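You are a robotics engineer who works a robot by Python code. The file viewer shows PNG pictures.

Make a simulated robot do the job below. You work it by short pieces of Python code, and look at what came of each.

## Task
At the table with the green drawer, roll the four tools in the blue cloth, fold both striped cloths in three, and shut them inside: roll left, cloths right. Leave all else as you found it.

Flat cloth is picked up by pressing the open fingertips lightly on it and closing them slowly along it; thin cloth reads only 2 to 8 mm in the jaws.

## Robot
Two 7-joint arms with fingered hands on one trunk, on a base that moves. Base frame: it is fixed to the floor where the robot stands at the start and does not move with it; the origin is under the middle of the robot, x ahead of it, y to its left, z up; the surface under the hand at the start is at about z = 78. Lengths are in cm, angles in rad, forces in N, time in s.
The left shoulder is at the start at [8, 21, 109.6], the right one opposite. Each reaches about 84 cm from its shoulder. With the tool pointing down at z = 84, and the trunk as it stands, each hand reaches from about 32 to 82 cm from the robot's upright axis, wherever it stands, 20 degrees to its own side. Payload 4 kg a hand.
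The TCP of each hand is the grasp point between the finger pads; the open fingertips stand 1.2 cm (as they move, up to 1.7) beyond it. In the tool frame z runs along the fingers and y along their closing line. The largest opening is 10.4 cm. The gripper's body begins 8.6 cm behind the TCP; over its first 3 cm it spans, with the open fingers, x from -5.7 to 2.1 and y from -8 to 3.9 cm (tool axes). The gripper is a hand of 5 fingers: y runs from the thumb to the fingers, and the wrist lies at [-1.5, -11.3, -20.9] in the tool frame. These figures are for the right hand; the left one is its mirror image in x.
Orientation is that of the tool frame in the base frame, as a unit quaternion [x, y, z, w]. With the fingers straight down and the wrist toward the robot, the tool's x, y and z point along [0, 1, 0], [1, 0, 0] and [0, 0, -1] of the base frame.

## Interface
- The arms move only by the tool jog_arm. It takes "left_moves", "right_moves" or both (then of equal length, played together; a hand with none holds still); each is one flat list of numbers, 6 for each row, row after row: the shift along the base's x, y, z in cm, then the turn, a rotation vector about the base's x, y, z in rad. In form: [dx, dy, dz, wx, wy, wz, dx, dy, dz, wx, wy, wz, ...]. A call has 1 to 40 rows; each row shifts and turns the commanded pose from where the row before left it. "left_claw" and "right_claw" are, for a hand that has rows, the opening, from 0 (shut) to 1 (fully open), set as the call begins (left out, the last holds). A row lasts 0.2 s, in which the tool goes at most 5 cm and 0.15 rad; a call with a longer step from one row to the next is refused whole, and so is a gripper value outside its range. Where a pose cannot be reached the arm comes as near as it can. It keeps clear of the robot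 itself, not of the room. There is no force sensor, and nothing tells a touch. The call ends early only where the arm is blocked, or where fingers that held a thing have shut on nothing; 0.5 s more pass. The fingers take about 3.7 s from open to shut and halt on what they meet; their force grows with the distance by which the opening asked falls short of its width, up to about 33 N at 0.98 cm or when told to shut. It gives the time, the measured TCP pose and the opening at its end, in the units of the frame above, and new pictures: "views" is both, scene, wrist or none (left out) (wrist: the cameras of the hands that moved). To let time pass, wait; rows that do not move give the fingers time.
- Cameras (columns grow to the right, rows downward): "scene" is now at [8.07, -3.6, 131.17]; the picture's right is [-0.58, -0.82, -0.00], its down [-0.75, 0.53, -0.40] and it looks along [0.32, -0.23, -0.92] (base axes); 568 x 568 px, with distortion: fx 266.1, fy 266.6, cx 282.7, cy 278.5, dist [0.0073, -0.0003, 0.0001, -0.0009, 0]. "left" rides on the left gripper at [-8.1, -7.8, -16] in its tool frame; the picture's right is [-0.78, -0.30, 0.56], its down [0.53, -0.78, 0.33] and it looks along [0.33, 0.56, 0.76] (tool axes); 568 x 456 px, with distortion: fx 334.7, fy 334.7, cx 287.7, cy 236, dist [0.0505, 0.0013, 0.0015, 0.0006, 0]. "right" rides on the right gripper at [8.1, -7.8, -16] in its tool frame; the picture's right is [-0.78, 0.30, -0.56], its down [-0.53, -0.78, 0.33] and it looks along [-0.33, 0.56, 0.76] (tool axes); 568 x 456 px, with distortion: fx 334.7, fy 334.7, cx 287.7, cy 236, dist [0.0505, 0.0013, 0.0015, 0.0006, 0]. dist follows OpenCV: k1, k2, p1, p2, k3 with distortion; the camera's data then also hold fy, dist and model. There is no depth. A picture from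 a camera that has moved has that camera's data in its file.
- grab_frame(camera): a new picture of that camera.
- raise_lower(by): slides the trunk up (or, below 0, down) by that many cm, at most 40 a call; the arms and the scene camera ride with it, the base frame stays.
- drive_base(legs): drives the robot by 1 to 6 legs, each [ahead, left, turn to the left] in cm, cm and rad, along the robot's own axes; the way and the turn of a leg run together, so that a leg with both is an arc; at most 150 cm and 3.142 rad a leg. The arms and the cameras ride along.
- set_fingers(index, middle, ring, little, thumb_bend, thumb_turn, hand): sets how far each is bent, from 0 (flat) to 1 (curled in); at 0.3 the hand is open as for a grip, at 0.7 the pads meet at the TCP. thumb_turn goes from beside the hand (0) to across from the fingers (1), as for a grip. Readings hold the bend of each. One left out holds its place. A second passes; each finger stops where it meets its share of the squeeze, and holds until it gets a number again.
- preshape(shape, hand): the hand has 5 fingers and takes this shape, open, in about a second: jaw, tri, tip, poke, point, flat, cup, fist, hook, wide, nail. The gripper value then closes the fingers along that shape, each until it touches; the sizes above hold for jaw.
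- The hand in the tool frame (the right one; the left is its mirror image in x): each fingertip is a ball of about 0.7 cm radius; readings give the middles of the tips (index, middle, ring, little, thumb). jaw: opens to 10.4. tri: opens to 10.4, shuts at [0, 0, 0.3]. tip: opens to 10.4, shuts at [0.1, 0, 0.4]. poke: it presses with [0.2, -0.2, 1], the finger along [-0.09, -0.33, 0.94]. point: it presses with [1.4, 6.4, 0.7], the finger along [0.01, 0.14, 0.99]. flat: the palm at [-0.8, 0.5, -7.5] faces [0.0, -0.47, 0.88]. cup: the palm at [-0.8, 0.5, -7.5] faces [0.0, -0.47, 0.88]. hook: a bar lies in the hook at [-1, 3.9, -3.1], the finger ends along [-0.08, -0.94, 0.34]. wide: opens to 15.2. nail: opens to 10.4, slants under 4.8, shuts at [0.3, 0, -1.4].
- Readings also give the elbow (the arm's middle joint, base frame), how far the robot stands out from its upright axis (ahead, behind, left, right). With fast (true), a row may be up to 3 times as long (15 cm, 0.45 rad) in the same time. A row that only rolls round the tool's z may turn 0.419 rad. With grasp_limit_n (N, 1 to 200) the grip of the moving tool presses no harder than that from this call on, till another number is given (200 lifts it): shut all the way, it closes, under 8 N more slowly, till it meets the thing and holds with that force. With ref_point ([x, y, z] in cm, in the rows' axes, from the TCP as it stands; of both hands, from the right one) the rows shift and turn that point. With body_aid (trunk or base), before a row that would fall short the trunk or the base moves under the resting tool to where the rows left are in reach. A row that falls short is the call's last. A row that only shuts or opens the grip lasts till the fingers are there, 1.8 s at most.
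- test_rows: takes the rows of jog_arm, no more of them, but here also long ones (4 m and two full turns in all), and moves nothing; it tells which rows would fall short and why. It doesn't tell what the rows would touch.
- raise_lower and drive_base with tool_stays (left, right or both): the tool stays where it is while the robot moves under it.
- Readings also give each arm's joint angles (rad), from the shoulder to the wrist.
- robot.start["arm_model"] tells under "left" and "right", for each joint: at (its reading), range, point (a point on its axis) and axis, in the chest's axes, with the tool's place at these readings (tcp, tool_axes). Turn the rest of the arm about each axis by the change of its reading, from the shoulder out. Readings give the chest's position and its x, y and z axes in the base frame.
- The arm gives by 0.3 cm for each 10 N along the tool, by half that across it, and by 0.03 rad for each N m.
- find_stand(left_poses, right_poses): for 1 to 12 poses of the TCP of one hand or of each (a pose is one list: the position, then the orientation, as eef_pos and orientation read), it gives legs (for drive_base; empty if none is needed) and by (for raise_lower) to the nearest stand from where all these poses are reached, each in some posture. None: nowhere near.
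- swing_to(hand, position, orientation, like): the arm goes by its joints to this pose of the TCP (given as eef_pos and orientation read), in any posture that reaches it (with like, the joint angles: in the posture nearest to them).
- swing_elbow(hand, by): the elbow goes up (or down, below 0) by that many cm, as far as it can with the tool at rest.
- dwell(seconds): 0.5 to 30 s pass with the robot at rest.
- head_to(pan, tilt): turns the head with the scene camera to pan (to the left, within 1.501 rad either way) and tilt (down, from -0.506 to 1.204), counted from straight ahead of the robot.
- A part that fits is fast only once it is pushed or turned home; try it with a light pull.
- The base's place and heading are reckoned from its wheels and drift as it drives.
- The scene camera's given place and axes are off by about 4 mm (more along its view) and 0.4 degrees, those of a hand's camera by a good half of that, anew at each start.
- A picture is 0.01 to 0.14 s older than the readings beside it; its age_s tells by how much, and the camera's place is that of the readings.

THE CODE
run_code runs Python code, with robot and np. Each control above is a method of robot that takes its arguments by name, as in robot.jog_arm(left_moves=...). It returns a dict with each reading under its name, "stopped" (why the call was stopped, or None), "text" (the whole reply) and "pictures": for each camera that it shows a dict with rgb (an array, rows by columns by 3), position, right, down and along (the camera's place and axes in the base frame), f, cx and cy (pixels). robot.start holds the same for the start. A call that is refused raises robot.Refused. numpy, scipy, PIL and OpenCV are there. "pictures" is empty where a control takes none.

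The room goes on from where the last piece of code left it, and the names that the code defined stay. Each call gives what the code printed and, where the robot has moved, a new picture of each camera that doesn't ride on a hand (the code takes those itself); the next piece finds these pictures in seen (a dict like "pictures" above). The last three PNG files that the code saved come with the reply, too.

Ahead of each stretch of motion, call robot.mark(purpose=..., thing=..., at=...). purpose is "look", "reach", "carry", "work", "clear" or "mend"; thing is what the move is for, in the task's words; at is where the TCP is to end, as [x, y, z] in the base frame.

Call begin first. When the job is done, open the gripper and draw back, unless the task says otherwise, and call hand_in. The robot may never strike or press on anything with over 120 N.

Request:
begin()

```text
The code runs in /workdir/runs/start0.
time: 0.0
left_eef_pos: [42.74, -2.43, 83.16]
left_orientation: [0.707, 0.707, 0.0, 0.0]
left_finger_gap: 10.37
left_shape: jaw
left_bend: [0.3, 0.3, 0.3, 0.3, 0.3, 0.97]
left_fingertips: [[-0.66, 5.83, 0.34], [1.13, 5.9, 0.45], [2.78, 5.97, 0.07], [4.24, 5.65, -1.89], [0.02, -5.87, 0.29]]
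left_joint angles: [-1.169, 0.518, 0.517, 1.874, -0.62, -1.71, 0.354]
left_elbow: [12.3, 8.3, 82.6]
right_eef_pos: [39.38, -42.4, 81.99]
right_orientation: [0.707, 0.707, 0.0, -0.001]
right_finger_gap: 10.37
right_shape: jaw
right_bend: [0.3, 0.3, 0.3, 0.3, 0.3, 0.97]
right_fingertips: [[0.55, 5.68, 0.29], [-1.05, 5.92, 0.44], [-2.81, 5.94, 0.09], [-4.29, 5.69, -1.86], [-0.03, -5.92, 0.15]]
right_joint angles: [1.353, 0.461, -0.607, 1.929, 0.675, -1.71, -0.422]
right_elbow: [9.4, -32.8, 82.0]
trunk travel left (down, up): [-47.1, 36.9]
robot x, y, heading: [-0.26, 0.14, 0.003]
stands out: [50.0, 27.0, 30.0, 49.0]
chest position: [0.18, -0.15, 109.56]
chest axes: [[1.0, 0.0, -0.0017], [0.0, 1.0, 0.0014], [0.0017, -0.0014, 1.0]]
head pan, tilt: [-0.614, 1.161]
at 0 s; pictures: scene
```

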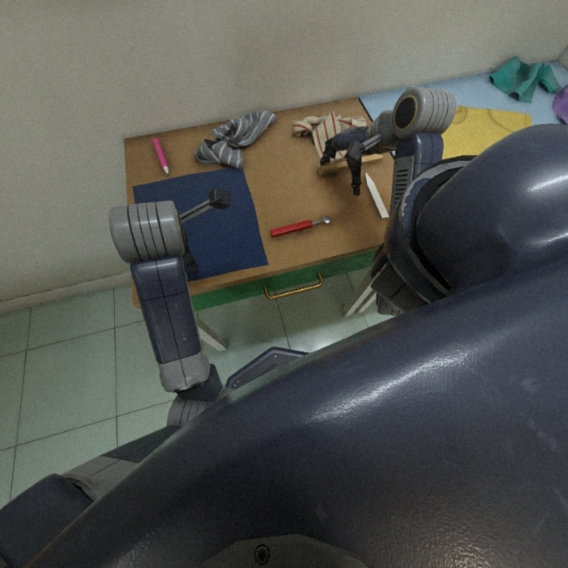

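```python
import numpy as np, cv2, json, os
from PIL import Image
print(robot.start.keys())
for k,v in robot.start.items():
    if k not in ('pictures','text'): print(k, v)
print([m for m in dir(robot) if not m.startswith('_')])
def save(p,name,s=2):
    im=Image.fromarray(p['rgb']); im=im.resize((im.width*s,im.height*s),Image.LANCZOS); im.save(name)
P={}
for c in ['scene','left','right']:
    r=robot.grab_frame(camera=c)
    P[c]=r['pictures'][c]
    print({k:v for k,v in P[c].items() if k!='rgb'})
    save(P[c],c+'.png')
```

```text
dict_keys(['stopped', 'text', 'time', 'left_eef_pos', 'left_orientation', 'left_finger_gap', 'left_shape', 'left_bend', 'left_fingertips', 'left_joint angles', 'left_elbow', 'right_eef_pos', 'right_orientation', 'right_finger_gap', 'right_shape', 'right_bend', 'right_fingertips', 'right_joint angles', 'right_elbow', 'trunk travel left (down, up)', 'robot x, y, heading', 'stands out', 'chest position', 'chest axes', 'head pan, tilt', 'pictures', 'arm_model'])
stopped None
time 0.0
left_eef_pos [42.74, -2.43, 83.16]
left_orientation [0.707, 0.707, 0.0, 0.0]
left_finger_gap 10.37
left_shape jaw
left_bend [0.3, 0.3, 0.3, 0.3, 0.3, 0.97]
left_fingertips [[-0.66, 5.83, 0.34], [1.13, 5.9, 0.45], [2.78, 5.97, 0.07], [4.24, 5.65, -1.89], [0.02, -5.87, 0.29]]
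left_joint angles [-1.169, 0.518, 0.517, 1.874, -0.62, -1.71, 0.354]
left_elbow [12.3, 8.3, 82.6]
right_eef_pos [39.38, -42.4, 81.99]
right_orientation [0.707, 0.707, 0.0, -0.001]
right_finger_gap 10.37
right_shape jaw
right_bend [0.3, 0.3, 0.3, 0.3, 0.3, 0.97]
right_fingertips [[0.55, 5.68, 0.29], [-1.05, 5.92, 0.44], [-2.81, 5.94, 0.09], [-4.29, 5.69, -1.86], [-0.03, -5.92, 0.15]]
right_joint angles [1.353, 0.461, -0.607, 1.929, 0.675, -1.71, -0.422]
right_elbow [9.4, -32.8, 82.0]
trunk travel left (down, up) [-47.1, 36.9]
robot x, y, heading [-0.26, 0.14, 0.003]
stands out [50.0, 27.0, 30.0, 49.0]
chest position [0.18, -0.15, 109.56]
chest axes [[1.0, 0.0, -0.0017], [0.0, 1.0, 0.0014], [0.0017, -0.0014, 1.0]]
head pan, tilt [-0.614, 1.161]
arm_model {'left': {'at': [-1.16867, 0.51801, 0.51574, 1.87396, -0.62029, -1.70972, 0.35483], 'range': [[-1.8675, 1.8675], [-1.15192, 2.16421], [-2.56563, 2.56563], [0.03491, 2.56563], [-2.86234, 2.86234], [-2.00713, 2.00713], [-3.00197, 3.00197]], 'point': [[7.81, 21.16, 6.99], [7.82, 21.15, -0.01], [9.57, 17.04, -7.82], [12.18, 8.45, -26.91], [17.66, 6.33, -19.06], [31.05, -0.66, -5.35], [35.28, -0.67, -10.93]], 'axis': [[-0.0017, 0.0014, 1.0], [-0.9202, -0.3914, -0.001], [-0.1952, 0.4568, 0.8679], [-0.6331, -0.7345, 0.2441], [-0.6565, 0.3426, -0.672], [-0.2768, -0.9382, -0.2078], [-0.604, 0.0017, 0.797]], 'slides': [False, False, False, False, False, False, False], 'tcp': [42.46, -2.2, -26.24], 'tool_axes': [[0.0, 1.0, -0.0022], [1.0, 0.0, 0.0028], [0.0028, -0.0022, -1.0]]}, 'right': {'at': [1.35315, 0.46059, -0.60703, 1.92789, 0.67474, -1.71042, -0.42254], 'range': [[-1.8675, 1.8675], [-1.15192, 2.16421], [-2.56563, 2.56563], [0.03491, 2.56563], [-2.86234, 2.86234], [-2.00713, 2.00713], [-3.00197, 3.00197]], 'point': [[7.81, -20.84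, 7.05], [7.82, -20.85, 0.05], [8.69, -24.77, -8.0], [9.31, -32.72, -27.53], [14.73, -35.37, -19.81], [27.71, -43.64, -6.41], [31.94, -43.65, -11.99]], 'axis': [[0.0017, -0.0014, -1.0], [-0.9764, -0.216, -0.0013], [0.0975, -0.4352, -0.895], [-0.692, -0.676, 0.2533], [0.636, -0.4051, 0.6568], [-0.3271, -0.9124, -0.2459], [0.6036, -0.0015, -0.7973]], 'slides': [False, False, False, False, False, False, False], 'tcp': [39.1, -42.18, -27.31], 'tool_axes': [[0.0002, 1.0, -0.0018], [1.0, -0.0002, 0.0022], [0.0022, -0.0018, -1.0]]}}
['Refused', 'start']
{'position': array([  8.07,  -3.6 , 131.17]), 'right': array([-5.763e-01, -8.173e-01, -2.000e-04]), 'down': array([-0.7499,  0.5289, -0.3975]), 'along': array([ 0.3249, -0.2289, -0.9176]), 'f': 266.1, 'cx': 282.7, 'cy': 278.5, 'fy': 266.6, 'dist': array([ 0.0073, -0.0003,  0.0001, -0.0009,  0.    ]), 'model': 'radial', 'age_s': 0.029}
{'position': array([ 34.96, -10.5 ,  99.15]), 'right': array([-0.2965, -0.7756, -0.5572]), 'down': array([-0.7771,  0.535 , -0.3313]), 'along': array([ 0.5551,  0.3348, -0.7614]), 'f': 334.7, 'cx': 287.7, 'cy': 236.0, 'fy': 334.7, 'dist': array([0.0505, 0.0013, 0.0015, 0.0006, 0.    ]), 'model': 'radial', 'age_s': 0.045}
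{'position': array([ 31.6 , -34.38,  97.98]), 'right': array([ 0.2968, -0.7767,  0.5555]), 'down': array([-0.7773, -0.5345, -0.332 ]), 'along': array([ 0.5547, -0.3332, -0.7624]), 'f': 334.7, 'cx': 287.7, 'cy': 236.0, 'fy': 334.7, 'dist': array([0.0505, 0.0013, 0.0015, 0.0006, 0.    ]), 'model': 'radial', 'age_s': 0.016}
at 0 s; pictures: scene.png, left.png, right.png
```

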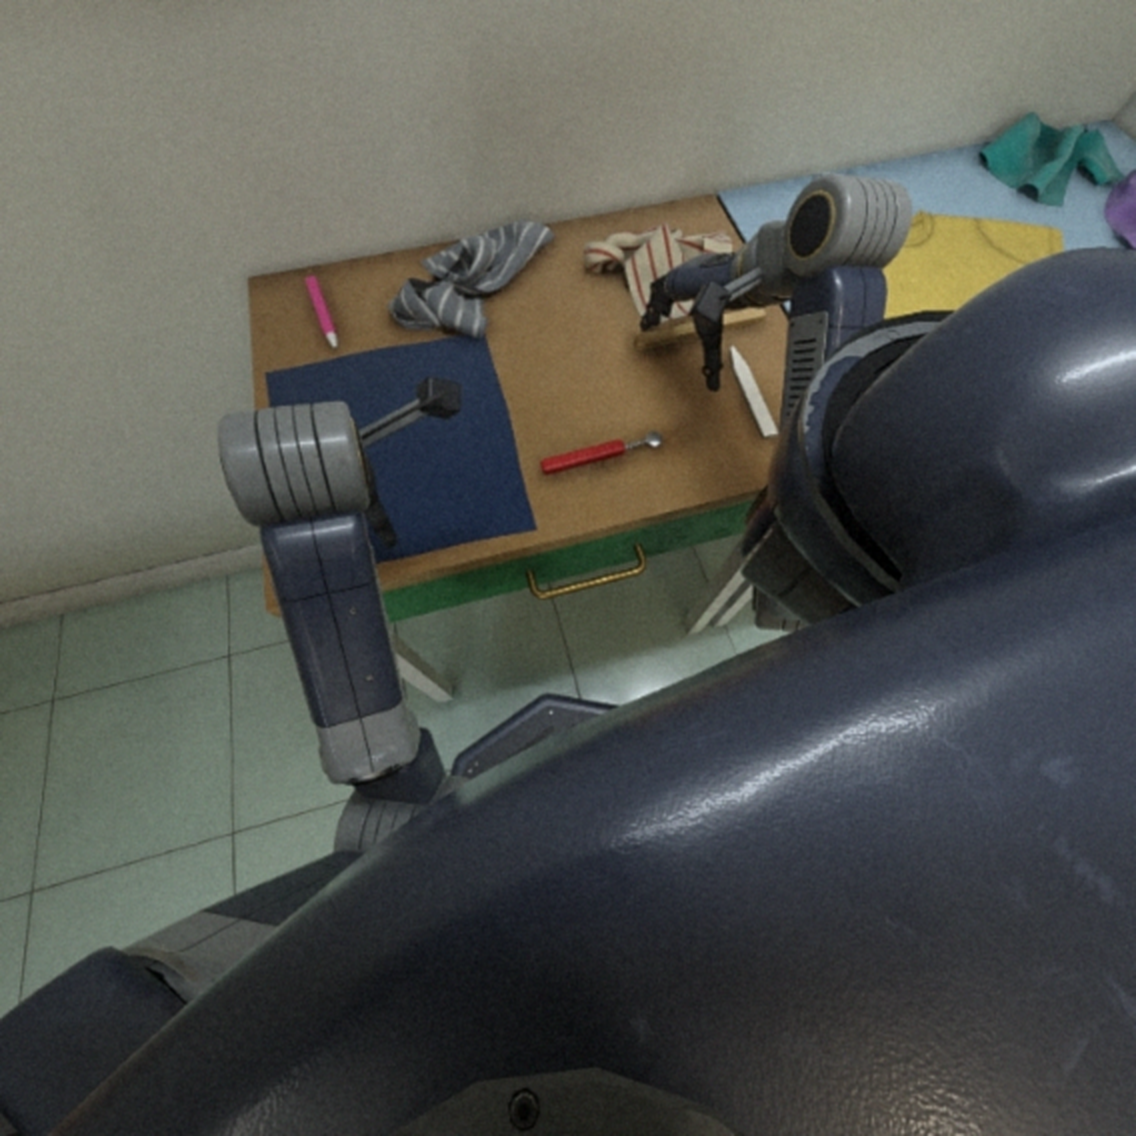

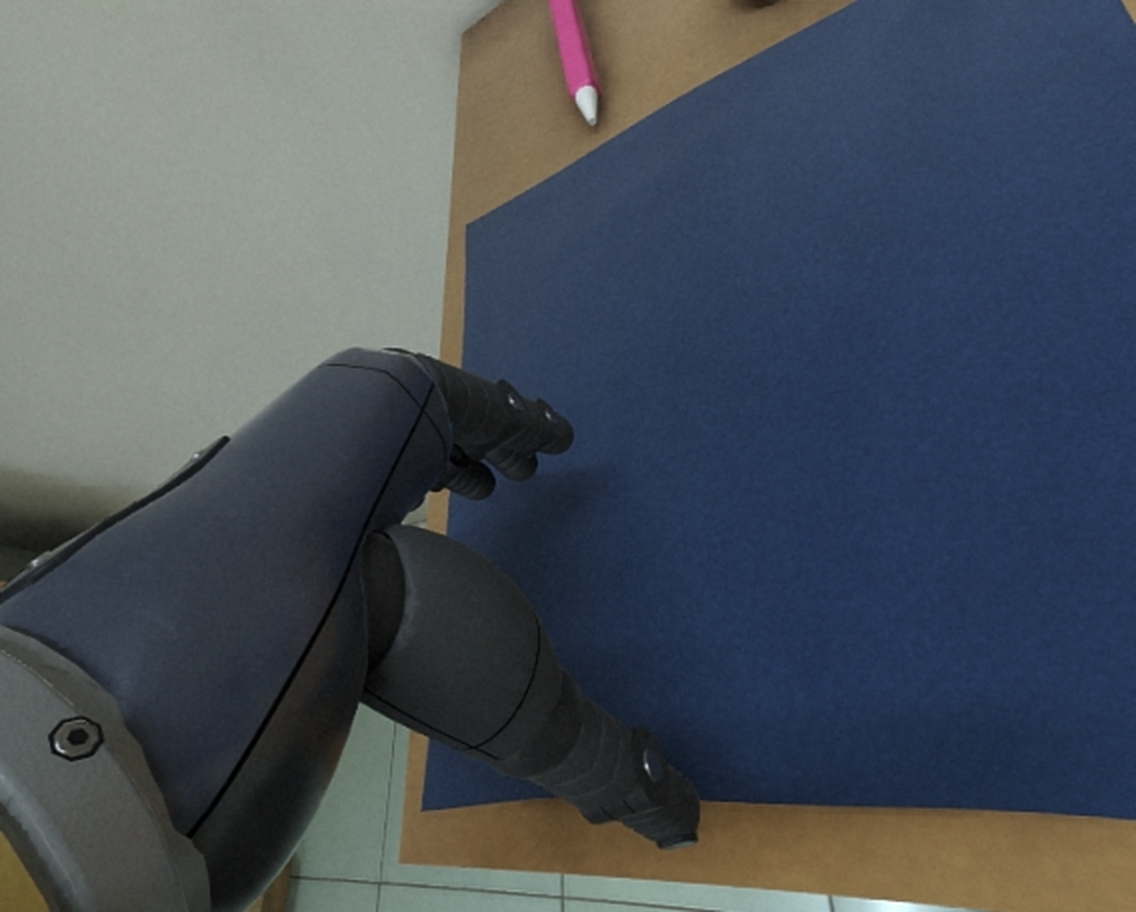

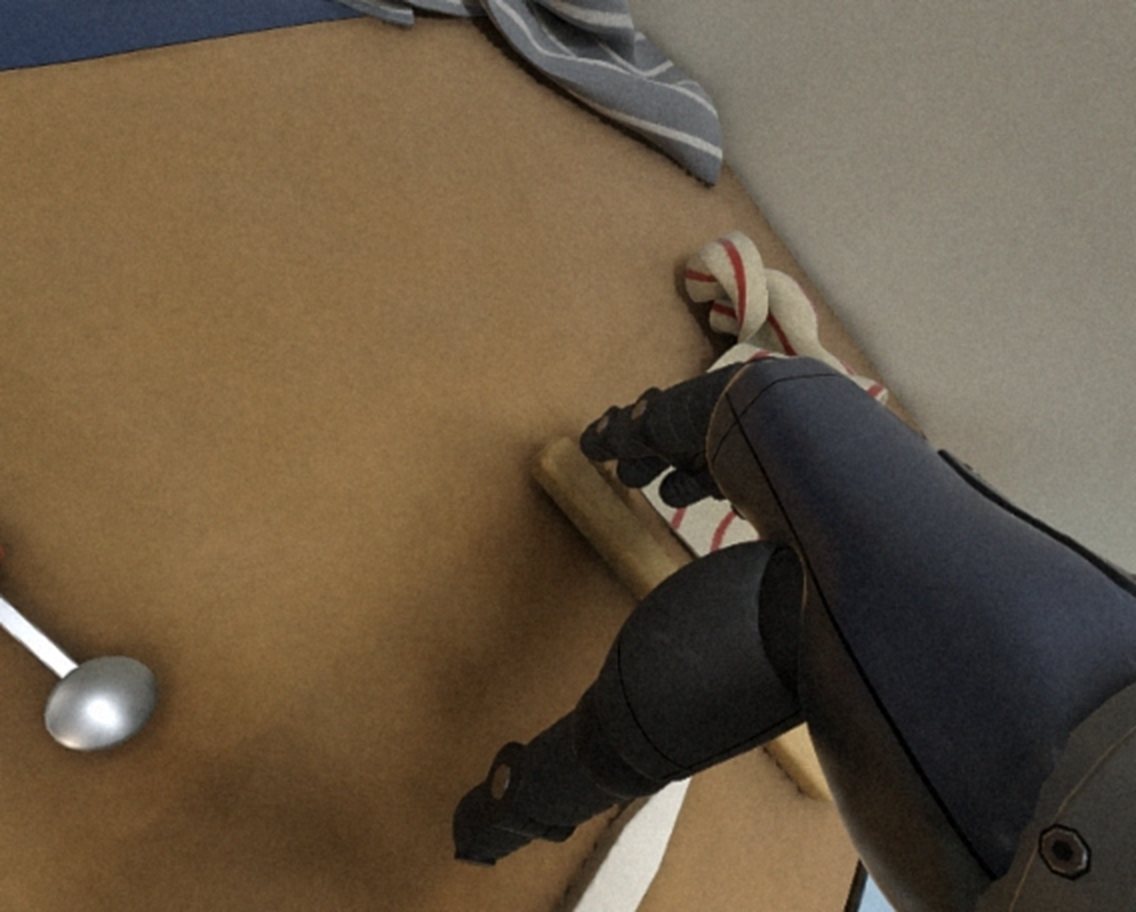

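```python
from scipy.spatial.transform import Rotation as Rot
from PIL import ImageDraw
def Kd(p):
    return np.array([[p['f'],0,p['cx']],[0,p.get('fy',p['f']),p['cy']],[0,0,1.]]), np.array(p.get('dist',np.zeros(5)),float)
def Rc(p):
    return np.array([p['right'],p['down'],p['along']],float)
def ray(p,u,v):
    K,d=Kd(p); x=cv2.undistortPoints(np.array([[[u,v]]],float),K,d)[0,0]
    r=Rc(p).T@np.array([x[0],x[1],1.]); return r/np.linalg.norm(r)
def onz(p,u,v,z):
    r=ray(p,u,v); o=np.array(p['position']); return o+r*(z-o[2])/r[2]
def proj(p,X):
    X=np.atleast_2d(np.array(X,float)); c=(X-np.array(p['position']))@Rc(p).T
    K,d=Kd(p); x=c[:,0]/c[:,2]; y=c[:,1]/c[:,2]; r2=x*x+y*y
    k=1+d[0]*r2+d[1]*r2*r2+d[4]*r2**3
    xd=x*k+2*d[2]*x*y+d[3]*(r2+2*x*x); yd=y*k+d[2]*(r2+2*y*y)+2*d[3]*x*y
    uv=np.stack([K[0,0]*xd+K[0,2],K[1,1]*yd+K[1,2]],1); uv[c[:,2]<=0.5]=-1e4
    return uv
def tri(obs):
    A=np.zeros((3,3)); b=np.zeros(3)
    for p,u,v in obs:
        r=ray(p,u,v); M=np.eye(3)-np.outer(r,r); A+=M; b+=M@np.array(p['position'])
    X=np.linalg.solve(A,b)
    return X,[np.round(proj(p,X)[0]-[u,v],1) for p,u,v in obs]
def top(p,z,xr=(15,85),yr=(-80,25),s=10,name=None,grid=True):
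    xs=np.arange(xr[1],xr[0],-1/s); ys=np.arange(yr[1],yr[0],-1/s)
    Y,X=np.meshgrid(ys,xs); uv=proj(p,np.stack([X.ravel(),Y.ravel(),np.full(X.size,z)],1))
    im=cv2.remap(p['rgb'],uv[:,0].reshape(X.shape).astype('f4'),uv[:,1].reshape(X.shape).astype('f4'),cv2.INTER_CUBIC)
    I=Image.fromarray(im); D=ImageDraw.Draw(I,'RGBA')
    if grid:
        for x in range(int(np.ceil(xr[0]/5)*5),int(xr[1])+1,5):
            D.line([(0,(xr[1]-x)*s),(I.width,(xr[1]-x)*s)],fill=(255,255,255,70 if x%10==0 else 30)); D.text((2,(xr[1]-x)*s-11),str(x),fill=(255,255,0,255))
        for y in range(int(np.ceil(yr[0]/5)*5),int(yr[1])+1,5):
            D.line([((yr[1]-y)*s,0),((yr[1]-y)*s,I.height)],fill=(255,255,255,70 if y%10==0 else 30)); D.text(((yr[1]-y)*s+2,2),str(y),fill=(255,255,0,255))
    if name: I.save(name)
    return I
S0=P['scene'];L0=P['left'];R0=P['right']
print('pen tip',tri([(S0,334/2,346/2),(L0,592/2,125/2)]))
print('blue far-left',tri([(S0,266/2,373/2),(L0,466/2,225/2)]))
print('table far-left',tri([(S0,248/2,278/2),(L0,462/2,35/2)]))
print('table near-left',tri([(S0,266/2,611/2),(L0,400/2,862/2)]))
print('spoon',tri([(S0,653/2,440/2),(R0,100/2,703/2)]))
top(S0,78,name='t.png')
```

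```text
pen tip (array([69.32201232, -9.24219534, 77.39318705]), [array([-0.5,  1.1]), array([ 0.8, -3.2])])
blue far-left (array([69.67314989, -0.295814  , 77.84642633]), [array([-0. ,  0.7]), array([-0.2, -1.7])])
table far-left (array([87.88895993, -4.89524312, 77.35421866]), [array([-0.4,  0.7]), array([ 0.4, -1.9])])
table near-left (array([40.12284916, 12.2241481 , 77.36610318]), [array([0.4, 0.3]), array([-0.9, -0.8])])
spoon (array([ 33.02682804, -33.98969422,  78.57266353]), [array([0.2, 0.1]), array([ 0. , -0.9])])
at 0 s; pictures: t.png
```

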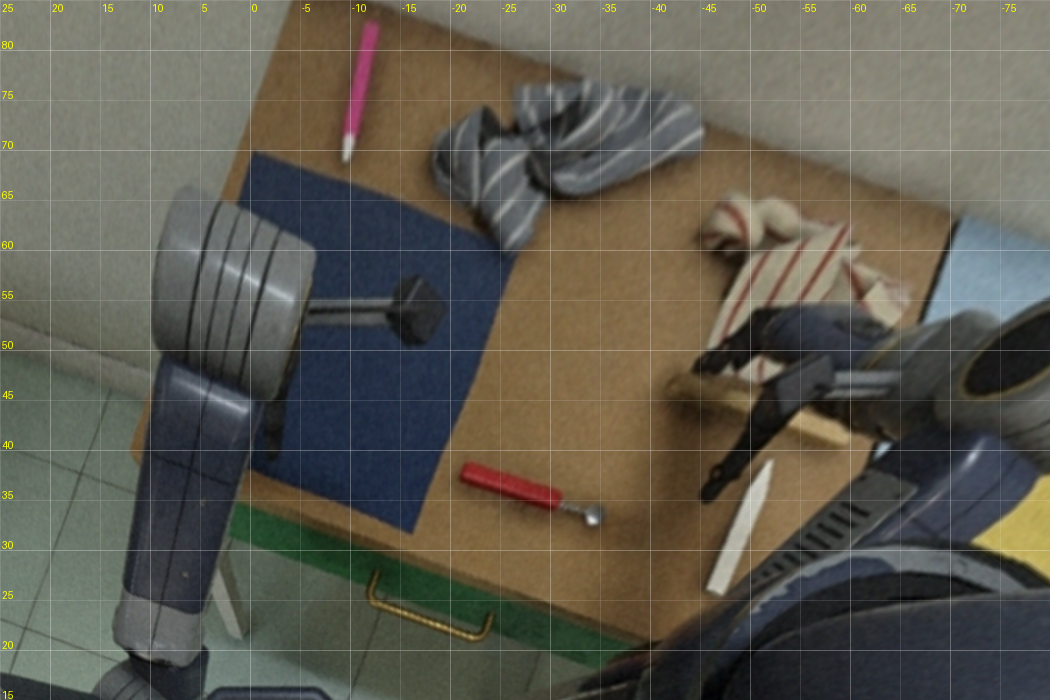

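```python
from scipy.optimize import least_squares
AM=robot.start['arm_model']
def fk_chest(h,q):
    m=AM[h]; T=np.eye(4); pts=[]
    for i in range(7):
        p=np.array(m['point'][i]); a=np.array(m['axis'][i]); a=a/np.linalg.norm(a)
        pts.append((T@np.r_[p,1])[:3])
        R=Rot.from_rotvec(a*(q[i]-m['at'][i])).as_matrix(); Ti=np.eye(4); Ti[:3,:3]=R; Ti[:3,3]=p-R@p
        T=T@Ti
    return (T@np.r_[m['tcp'],1])[:3], T[:3,:3]@np.array(m['tool_axes']).T, np.array(pts)
for h in ['left','right']:
    p,R,pts=fk_chest(h,AM[h]['at']); print(p,R); print(np.linalg.norm(pts[3]-pts[1]),np.linalg.norm(pts[5]-pts[3]),np.linalg.norm(p-pts[5]))
    p,R,pts=fk_chest(h,np.zeros(7)); print('zero',p.round(1),R.round(2),pts.round(1))
def ik(h,pc,R,q0=None,w=0.05):
    m=AM[h]; rg=np.array(m['range']); q0=np.array(m['at'] if q0 is None else q0)
    def f(q):
        p,Rq,_=fk_chest(h,q)
        return np.r_[p-pc,20*Rot.from_matrix(Rq@R.T).as_rotvec(),w*(q-q0)]
    s=least_squares(f,np.clip(q0,rg[:,0]+.06,rg[:,1]-.06),bounds=(rg[:,0]+.05,rg[:,1]-.05))
    return s.x,np.linalg.norm(s.fun[:6])
RD=np.array([[0,1,0],[1,0,0],[0,0,-1.]]).T
def ori(yaw=0,pitch=0,roll=0):
    # yaw about z (deg, + = left); pitch: + = fingers point ahead; roll: + = fingers point to the left
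    return (Rot.from_euler('z',yaw,degrees=True)*Rot.from_euler('x',roll,degrees=True)*Rot.from_euler('y',-pitch,degrees=True)).as_matrix()@RD
print(ori(0,30)[:,2],ori(0,0,30)[:,2])
for up in [0,10,20,30]:
    print('up',up)
    for (h,x,y,yaw,pit) in [('left',75,15,-90,0),('left',70,15,-90,0),('left',40,9,0,0),('left',40,14,0,40),('left',42,14,0,-35),('left',60,14,0,-35),('right',40,4,0,0),('right',42,4,0,-35),('right',60,4,0,-35),('right',47,-36,90,0),('right',58,-34,0,0),('right',75,-10,0,20)]:
        q,e=ik(h,np.array([x,y,78.5-109.6-up]),ori(yaw,pit)); pts=fk_chest(h,q)[2]
        print('  ',h,x,y,yaw,pit,'err %.1f'%e,q.round(2),'elbow',(pts[3]+[0,0,109.6+up]).round(0))
```

```text
[ 42.46  -2.2  -26.24] [[ 0.      1.      0.0028]
 [ 1.      0.     -0.0022]
 [-0.0022  0.0028 -1.    ]]
30.065089389522857 30.06497297520821 23.852710537798426
zero [  4.4  19.5 -83.6] [[ 0.   0.8 -0.6]
 [ 1.  -0.  -0. ]
 [-0.  -0.6 -0.8]] [[  7.8  21.2   7. ]
 [  7.8  21.1  -0. ]
 [  7.8  21.1  -9. ]
 [  5.9  21.1 -30. ]
 [  7.9  21.1 -39.6]
 [  7.9  21.1 -60. ]
 [  7.9  21.  -67. ]]
[ 39.1  -42.18 -27.31] [[ 2.0e-04  1.0e+00  2.2e-03]
 [ 1.0e+00 -2.0e-04 -1.8e-03]
 [-1.8e-03  2.2e-03 -1.0e+00]]
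30.062824218625902 30.0642778060608 23.846880299108307
zero [  4.4 -19.5 -83.5] [[-0.   0.8 -0.6]
 [ 1.  -0.  -0. ]
 [-0.  -0.6 -0.8]] [[  7.8 -20.8   7. ]
 [  7.8 -20.9   0.1]
 [  7.8 -20.9  -8.9]
 [  5.9 -20.9 -29.9]
 [  7.9 -20.9 -39.5]
 [  7.9 -20.9 -59.9]
 [  7.9 -21.  -66.9]]
[ 0.5        0.        -0.8660254] [ 0.         0.5       -0.8660254]
up 0
   left 75 15 -90 0 err 6.4 [ 0.04  1.38  0.68  0.08 -0.02 -1.29 -1.76] elbow [ 37.  21. 102.]
   left 70 15 -90 0 err 3.2 [ 0.05  1.38  0.78  0.08 -0.13 -1.41 -1.76] elbow [ 37.  21. 102.]
   left 40 9 0 0 err 0.0 [-1.08  0.11  0.64  2.13 -0.32 -1.61  0.31] elbow [ 8. 19. 80.]
   left 40 14 0 40 err 0.0 [-1.17 -0.66  0.32  2.15 -1.13 -0.9   1.47] elbow [-1. 39. 87.]
   left 42 14 0 -35 err 0.0 [-0.86  0.83  1.06  1.64 -0.77 -1.96 -0.4 ] elbow [21.  4. 89.]
   left 60 14 0 -35 err 0.0 [-0.28  1.16  0.6   0.64 -0.55 -1.68 -0.06] elbow [33. 13. 96.]
   right 40 4 0 0 err 0.0 [-0.04  0.53 -1.02  1.85 -0.12 -1.81  1.03] elbow [ 22. -22.  83.]
   right 42 4 0 -35 err 0.0 [-0.12  0.85 -0.75  1.35  0.56 -1.96  0.91] elbow [ 29. -20.  89.]
   right 60 4 0 -35 err 0.2 [-0.38  1.41 -0.64  0.08  0.62 -1.44  0.43] elbow [ 36. -11. 103.]
   right 47 -36 90 0 err 0.0 [ 0.91  0.92 -0.68  1.07  1.21 -1.96 -1.66] elbow [ 21. -40.  90.]
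   right 58 -34 0 0 err 0.0 [ 0.8   0.71 -0.68  1.43  0.5  -1.33 -0.05] elbow [ 20. -35.  86.]
   right 75 -10 0 20 err 0.0 [ 0.09  0.91 -0.67  0.88  0.02 -0.77  0.61] elbow [ 30. -24.  90.]
up 10
   left 75 15 -90 0 err 7.9 [ 0.04  1.22  0.6   0.08  0.09 -1.12 -1.86] elbow [ 35.  21. 108.]
   left 70 15 -90 0 err 4.7 [ 0.04  1.22  0.74  0.08 -0.06 -1.23 -1.86] elbow [ 36.  21. 108.]
   left 40 9 0 0 err 0.0 [-1.07 -0.13  0.54  1.93 -0.27 -1.27  0.55] elbow [ 4. 25. 90.]
   left 40 14 0 40 err 0.0 [-1.41 -0.65  0.34  1.79 -1.32 -1.01  1.89] elbow [ 4. 40. 97.]
   left 42 14 0 -35 err 0.0 [-0.71  0.48  0.79  1.5  -0.35 -1.8  -0.11] elbow [17. 12. 92.]
   left 60 14 0 -35 err 0.0 [-0.23  1.09  0.61  0.42 -0.54 -1.41 -0.01] elbow [ 33.  14. 104.]
   right 40 4 0 0 err 0.0 [ 0.1   0.32 -1.15  1.67 -0.27 -1.48  1.07] elbow [ 16. -24.  91.]
   right 42 4 0 -35 err 0.0 [-0.1   0.71 -0.82  1.21  0.48 -1.7   0.86] elbow [ 26. -21.  96.]
   right 60 4 0 -35 err 1.6 [-0.38  1.24 -0.56  0.08  0.53 -1.23  0.44] elbow [ 34. -12. 108.]
   right 47 -36 90 0 err 0.0 [ 0.87  0.81 -0.67  0.88  1.08 -1.79 -1.87] elbow [ 20. -37.  98.]
   right 58 -34 0 0 err 0.0 [ 0.81  0.57 -0.72  1.26  0.45 -1.06 -0.14] elbow [ 17. -33.  94.]
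   right 75 -10 0 20 err 0.0 [ 0.    0.85 -0.62  0.59 -0.17 -0.48  0.77] elbow [ 29. -22.  99.]
up 20
   left 75 15 -90 0 err 10.6 [ 0.03  1.07  0.38  0.08  0.35 -0.92 -1.95] elbow [ 33.  21. 114.]
   left 70 15 -90 0 err 7.4 [ 0.03  1.06  0.63  0.08  0.1  -1.02 -1.96] elbow [ 33.  21. 114.]
   left 40 9 0 0 err 0.0 [-1.07 -0.18  0.49  1.63 -0.33 -0.95  0.73] elbow [  4.  27. 100.]
   left 40 14 0 40 err 0.0 [-1.63 -0.53  0.38  1.37 -1.41 -1.1   2.23] elbow [  8.  38. 105.]
   left 42 14 0 -35 err 0.0 [-0.71  0.39  0.81  1.25 -0.28 -1.5  -0.05] elbow [ 15.  13. 101.]
   left 60 14 0 -35 err 1.2 [-0.13  1.06  0.55  0.08 -0.53 -1.06  0.08] elbow [ 33.  17. 114.]
   right 40 4 0 0 err 0.0 [ 1.2  -0.4  -1.62  1.39 -0.78 -0.87  0.65] elbow [  2. -11. 102.]
   right 42 4 0 -35 err 0.0 [-0.15  0.64 -0.85  0.95  0.45 -1.4   0.82] elbow [ 25. -20. 105.]
   right 60 4 0 -35 err 4.0 [-0.39  1.08 -0.41  0.08  0.36 -0.98  0.45] elbow [ 32. -12. 114.]
   right 47 -36 90 0 err 0.0 [ 0.74  0.8  -0.6   0.5   1.01 -1.56 -2.13] elbow [ 22. -35. 108.]
   right 58 -34 0 0 err 0.0 [ 0.75  0.53 -0.72  0.96  0.49 -0.75 -0.24] elbow [ 17. -31. 103.]
   right 75 -10 0 20 err 1.7 [-0.14  0.93 -1.13  0.08 -0.59 -0.19  1.8 ] elbow [ 31. -19. 111.]
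up 30
   left 75 15 -90 0 err 14.5 [ 0.03  0.93 -0.08  0.08  0.85 -0.72 -2.05] elbow [ 31.  22. 120.]
   left 70 15 -90 0 err 11.3 [ 0.03  0.91  0.28  0.08  0.49 -0.8  -2.06] elbow [ 30.  21. 120.]
   left 40 9 0 0 err 0.0 [-1.08 -0.11  0.52  1.24 -0.48 -0.65  0.9 ] elbow [  5.  25. 110.]
   left 40 14 0 40 err 0.0 [-1.82 -0.29  0.55  0.81 -1.61 -1.1   2.58] elbow [  9.  31. 111.]
   left 42 14 0 -35 err 0.0 [-0.58  0.42  0.79  0.86 -0.32 -1.15 -0.04] elbow [ 16.  14. 112.]
   left 60 14 0 -35 err 4.9 [-0.13  0.9   0.4   0.08 -0.39 -0.78  0.11] elbow [ 30.  18. 120.]
   right 40 4 0 0 err 0.0 [ 1.43 -0.4  -1.68  0.99 -1.02 -0.57  0.89] elbow [  4. -10. 112.]
   right 42 4 0 -35 err 0.0 [-0.36  0.69 -0.78  0.45  0.51 -1.02  0.73] elbow [ 25. -16. 116.]
   right 60 4 0 -35 err 7.7 [-0.4   0.92 -0.17  0.08  0.11 -0.72  0.48] elbow [ 29. -12. 120.]
   right 47 -36 90 0 err 2.2 [ 0.59  0.83 -0.26  0.08  0.8  -1.25 -2.39] elbow [ 25. -33. 118.]
   right 58 -34 0 0 err 0.0 [ 0.53  0.62 -0.61  0.43  0.8  -0.39 -0.56] elbow [ 21. -30. 114.]
   right 75 -10 0 20 err 7.9 [-0.2   0.8   0.34  0.08  0.49  0.16 -0.71] elbow [ 27. -16. 117.]
at 0 s; pictures: none, as the robot has not moved
```

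```python
robot.mark(purpose='reach',thing='the tools on the table with the green drawer',at=[39.4,-16.7,95])
r=robot.raise_lower(by=12)
r=robot.drive_base(legs=[[0,0,-0.347]])
print(r['text'])
r=robot.head_to(pan=0,tilt=0.95)
print(r['text'])
S1=r['pictures']['scene']
save(S1,'scene.png')
for c in ['left','right']:
    P[c]=robot.grab_frame(camera=c)['pictures'][c]; save(P[c],c+'.png')
```

```text
time: 3.3
left_eef_pos: [39.29, -17.01, 95.16]
left_orientation: [0.819, 0.574, 0.001, -0.002]
left_finger_gap: 10.37
left_shape: jaw
left_bend: [0.3, 0.3, 0.3, 0.3, 0.3, 0.97]
left_fingertips: [[-0.66, 5.83, 0.34], [1.13, 5.9, 0.45], [2.78, 5.97, 0.07], [4.24, 5.65, -1.89], [0.02, -5.87, 0.29]]
left_joint angles: [-1.166, 0.518, 0.513, 1.871, -0.62, -1.71, 0.356]
left_elbow: [14.5, 3.6, 94.7]
right_eef_pos: [22.45, -53.36, 93.95]
right_orientation: [0.82, 0.573, 0.001, -0.001]
right_finger_gap: 10.37
right_shape: jaw
right_bend: [0.3, 0.3, 0.3, 0.3, 0.3, 0.97]
right_fingertips: [[0.55, 5.68, 0.29], [-1.05, 5.92, 0.44], [-2.81, 5.94, 0.09], [-4.29, 5.69, -1.86], [-0.03, -5.92, 0.15]]
right_joint angles: [1.353, 0.459, -0.606, 1.927, 0.674, -1.709, -0.422]
right_elbow: [-2.4, -34.0, 94.0]
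trunk travel left (down, up): [-59.1, 24.9]
robot x, y, heading: [0.3, -0.17, -0.346]
stands out: [50.0, 27.0, 30.0, 49.0]
chest position: [0.06, -0.29, 121.59]
chest axes: [[0.9394, -0.3427, -0.0012], [0.3427, 0.9394, 0.0021], [0.0004, -0.0024, 1.0]]
head pan, tilt: [-0.614, 1.161]
time: 4.8
left_eef_pos: [39.34, -16.96, 95.15]
left_orientation: [0.819, 0.574, 0.0, -0.001]
left_finger_gap: 10.37
left_shape: jaw
left_bend: [0.3, 0.3, 0.3, 0.3, 0.3, 0.97]
left_fingertips: [[-0.66, 5.83, 0.34], [1.13, 5.9, 0.45], [2.78, 5.97, 0.07], [4.24, 5.65, -1.89], [0.02, -5.87, 0.29]]
left_joint angles: [-1.168, 0.518, 0.513, 1.871, -0.62, -1.71, 0.356]
left_elbow: [14.5, 3.6, 94.7]
right_eef_pos: [22.51, -53.32, 93.96]
right_orientation: [0.819, 0.574, 0.0, -0.001]
right_finger_gap: 10.37
right_shape: jaw
right_bend: [0.3, 0.3, 0.3, 0.3, 0.3, 0.97]
right_fingertips: [[0.55, 5.68, 0.29], [-1.05, 5.92, 0.44], [-2.81, 5.94, 0.09], [-4.29, 5.69, -1.86], [-0.03, -5.92, 0.15]]
right_joint angles: [1.353, 0.459, -0.607, 1.927, 0.674, -1.71, -0.422]
right_elbow: [-2.3, -34.0, 93.99]
trunk travel left (down, up): [-59.1, 24.9]
robot x, y, heading: [0.29, -0.17, -0.346]
stands out: [50.0, 27.0, 30.0, 49.0]
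chest position: [0.14, -0.23, 121.59]
chest axes: [[0.9396, -0.3423, -0.0017], [0.3423, 0.9396, 0.0014], [0.0011, -0.0018, 1.0]]
head pan, tilt: [0.002, 0.951]
at 5 s; pictures: scene, scene.png, left.png, right.png
```

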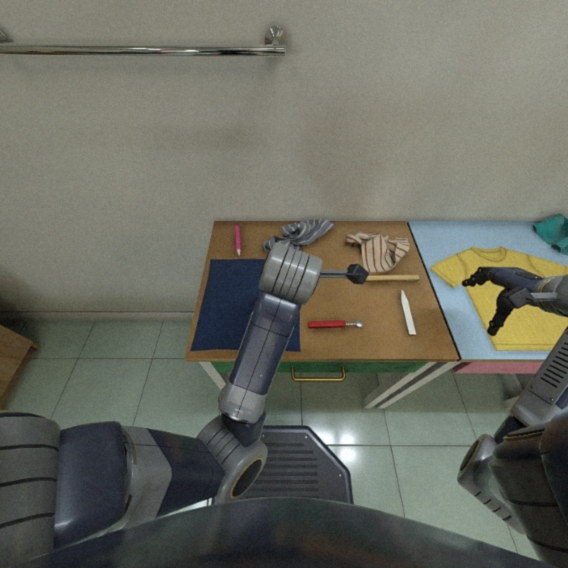

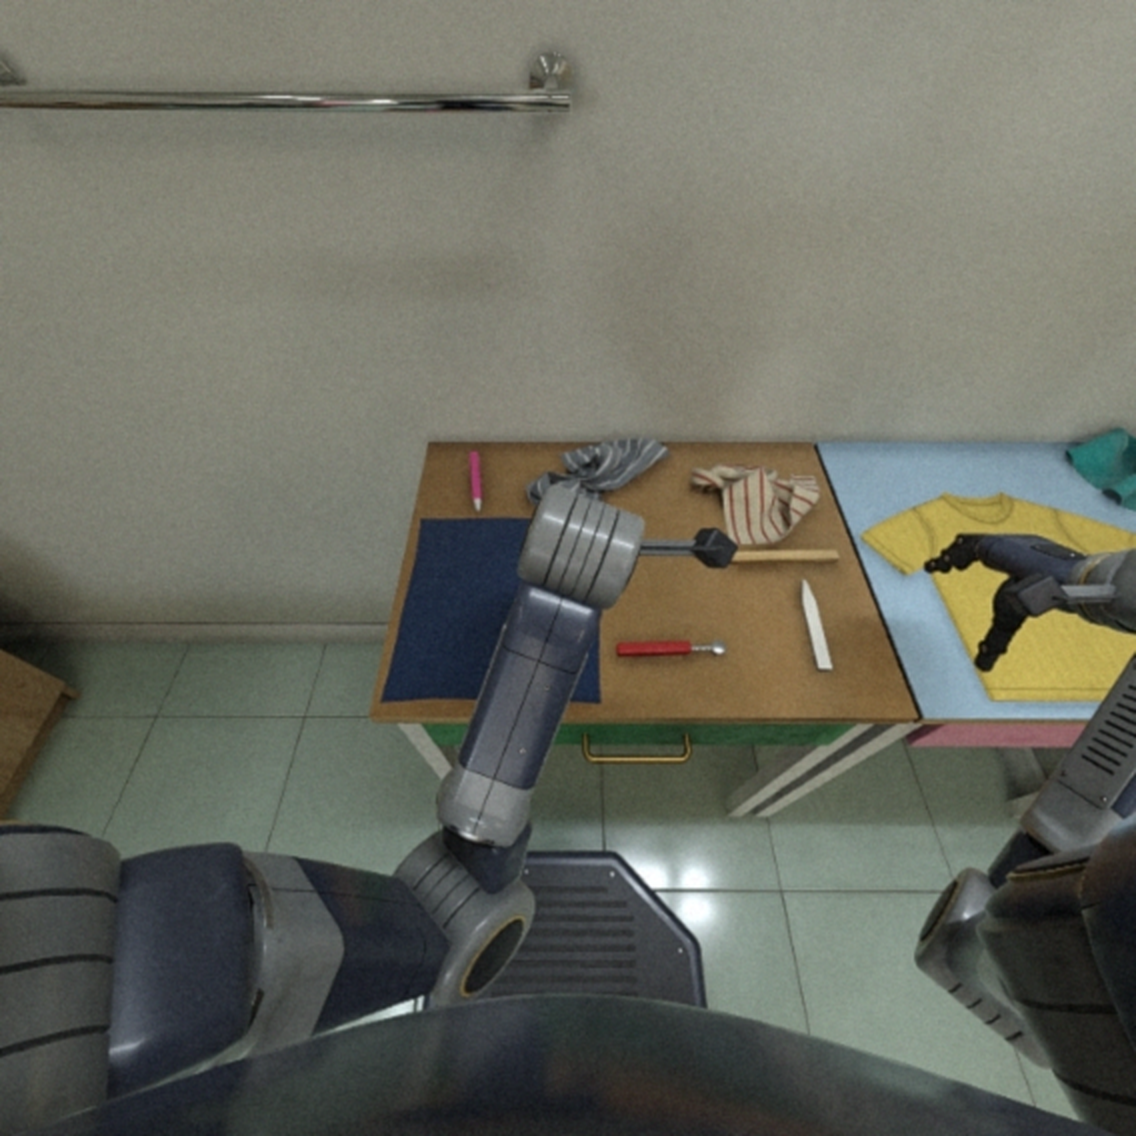

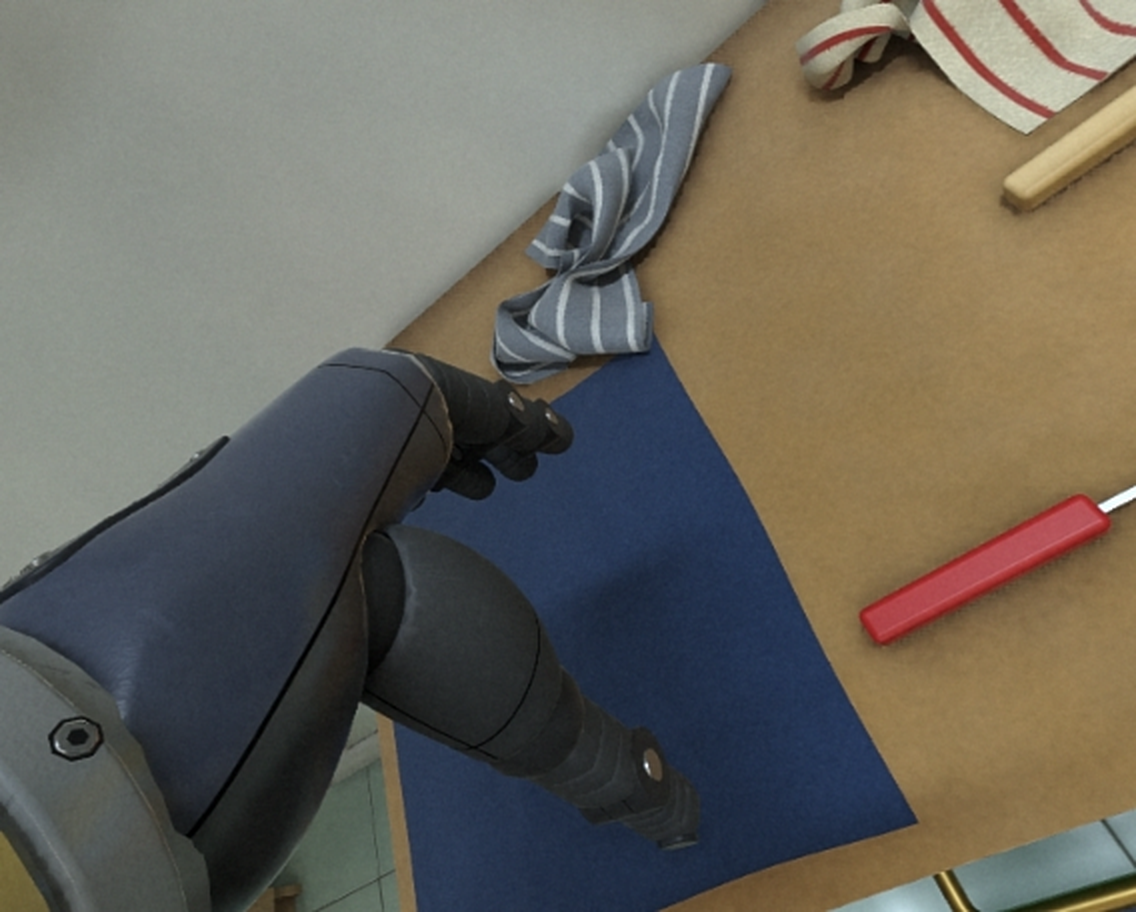

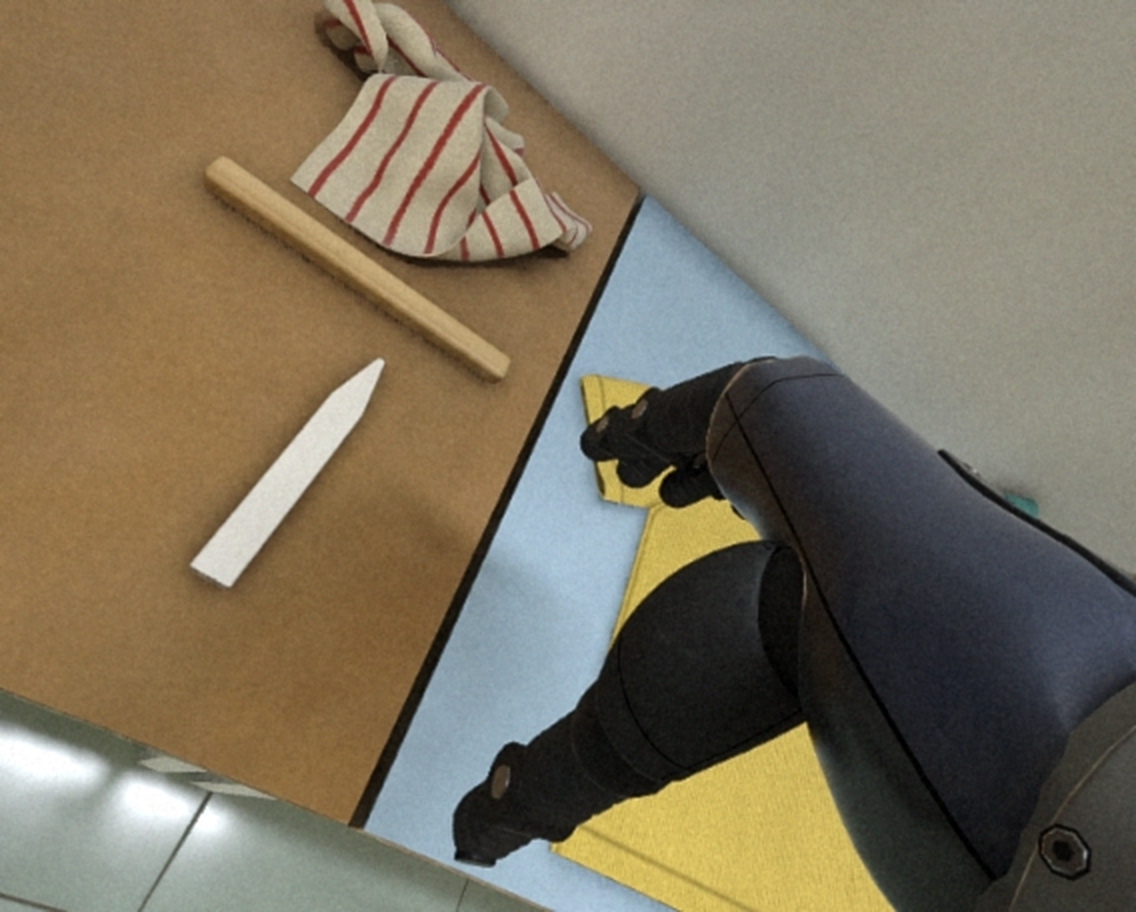

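```python
TH=-0.346
RW=Rot.from_euler('z',TH).as_matrix()   # W -> base
def w2b(p): return RW@np.array(p,float)
def b2w(p): return RW.T@np.array(p,float)
def W(p):
    q=dict(p)
    for k in ['position','right','down','along']: q[k]=b2w(p[k])
    return q
LAST={'r':r}
def grab(c,name=None,s=2):
    r=robot.grab_frame(camera=c); LAST['r']=r if 'left_eef_pos' in r else LAST['r']
    p=W(r['pictures'][c])
    if name: save(p,name,s)
    return p
def pose(h,r=None):
    r=r or LAST['r']
    return b2w(r[h+'_eef_pos']), RW.T@Rot.from_quat(r[h+'_orientation']).as_matrix()
S1=grab('scene');L1=grab('left');R1=grab('right')
S0w,L0w,R0w=W(S0),W(L0),W(R0)
print(pose('left'),pose('right'))
def T2(*obs): 
    X,e=tri([(p,u/2-.25,v/2-.25) for p,u,v in obs]); return X.round(2),[list(x) for x in e]
print('stick left end',T2((L1,1012,192),(R1,213,168)))
print('red corner',T2((L1,1026,134),(R1,290,180)))
print('blue near right',T2((L1,917,823),(S1,601,702)))
print('folder tip',T2((R1,380,360),(S1,805,580)))
print('folder base',T2((R1,211,575),(S1,825,669)))
print('table near right',T2((R1,349,826),(S1,917,718)))
print('table far right',T2((R1,640,193),(S1,814,443)))
print('wheel handle left',T2((L1,870,625),(S1,617,649)))
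top(S1,77.6,xr=(25,90),yr=(-55,30),s=12,name='t.png')
top(L1,77.6,xr=(25,90),yr=(-55,30),s=12,name='tl.png')
top(R1,77.6,xr=(25,90),yr=(-55,30),s=12,name='tr.png')
```

```text
(array([42.76035855, -2.61322335, 95.15      ]), array([[ 0.00219855,  0.99999625, -0.00163508],
       [ 0.99999692, -0.00219666,  0.00115132],
       [ 0.00114773, -0.00163761, -0.999998  ]])) (array([ 39.25880099, -42.5260984 ,  93.96      ]), array([[ 0.00219855,  0.99999625, -0.00163508],
       [ 0.99999692, -0.00219666,  0.00115132],
       [ 0.00114773, -0.00163761, -0.999998  ]]))
stick left end (array([ 57.96, -23.39,  77.86]), [[np.float64(0.7), np.float64(1.5)], [np.float64(1.0), np.float64(-1.1)]])
red corner (array([ 61.09, -25.98,  77.06]), [[np.float64(0.4), np.float64(0.8)], [np.float64(0.5), np.float64(-0.6)]])
blue near right (array([35.25, -4.62, 77.98]), [[np.float64(1.6), np.float64(0.5)], [np.float64(-0.3), np.float64(-0.3)]])
folder tip (array([ 52.88, -35.19,  79.11]), [[np.float64(0.8), np.float64(-1.0)], [np.float64(-0.0), np.float64(0.5)]])
folder base (array([ 39.32, -34.41,  78.71]), [[np.float64(-0.0), np.float64(0.0)], [np.float64(0.0), np.float64(0.0)]])
table near right (array([ 33.03, -44.5 ,  78.  ]), [[np.float64(-0.1), np.float64(-0.3)], [np.float64(0.1), np.float64(0.1)]])
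table far right (array([ 83.95, -45.55,  76.99]), [[np.float64(1.7), np.float64(-0.6)], [np.float64(-0.6), np.float64(0.7)]])
wheel handle left (array([42.6 , -7.11, 78.16]), [[np.float64(1.1), np.float64(0.3)], [np.float64(-0.2), np.float64(-0.2)]])
at 5 s; pictures: t.png, tl.png, tr.png
```

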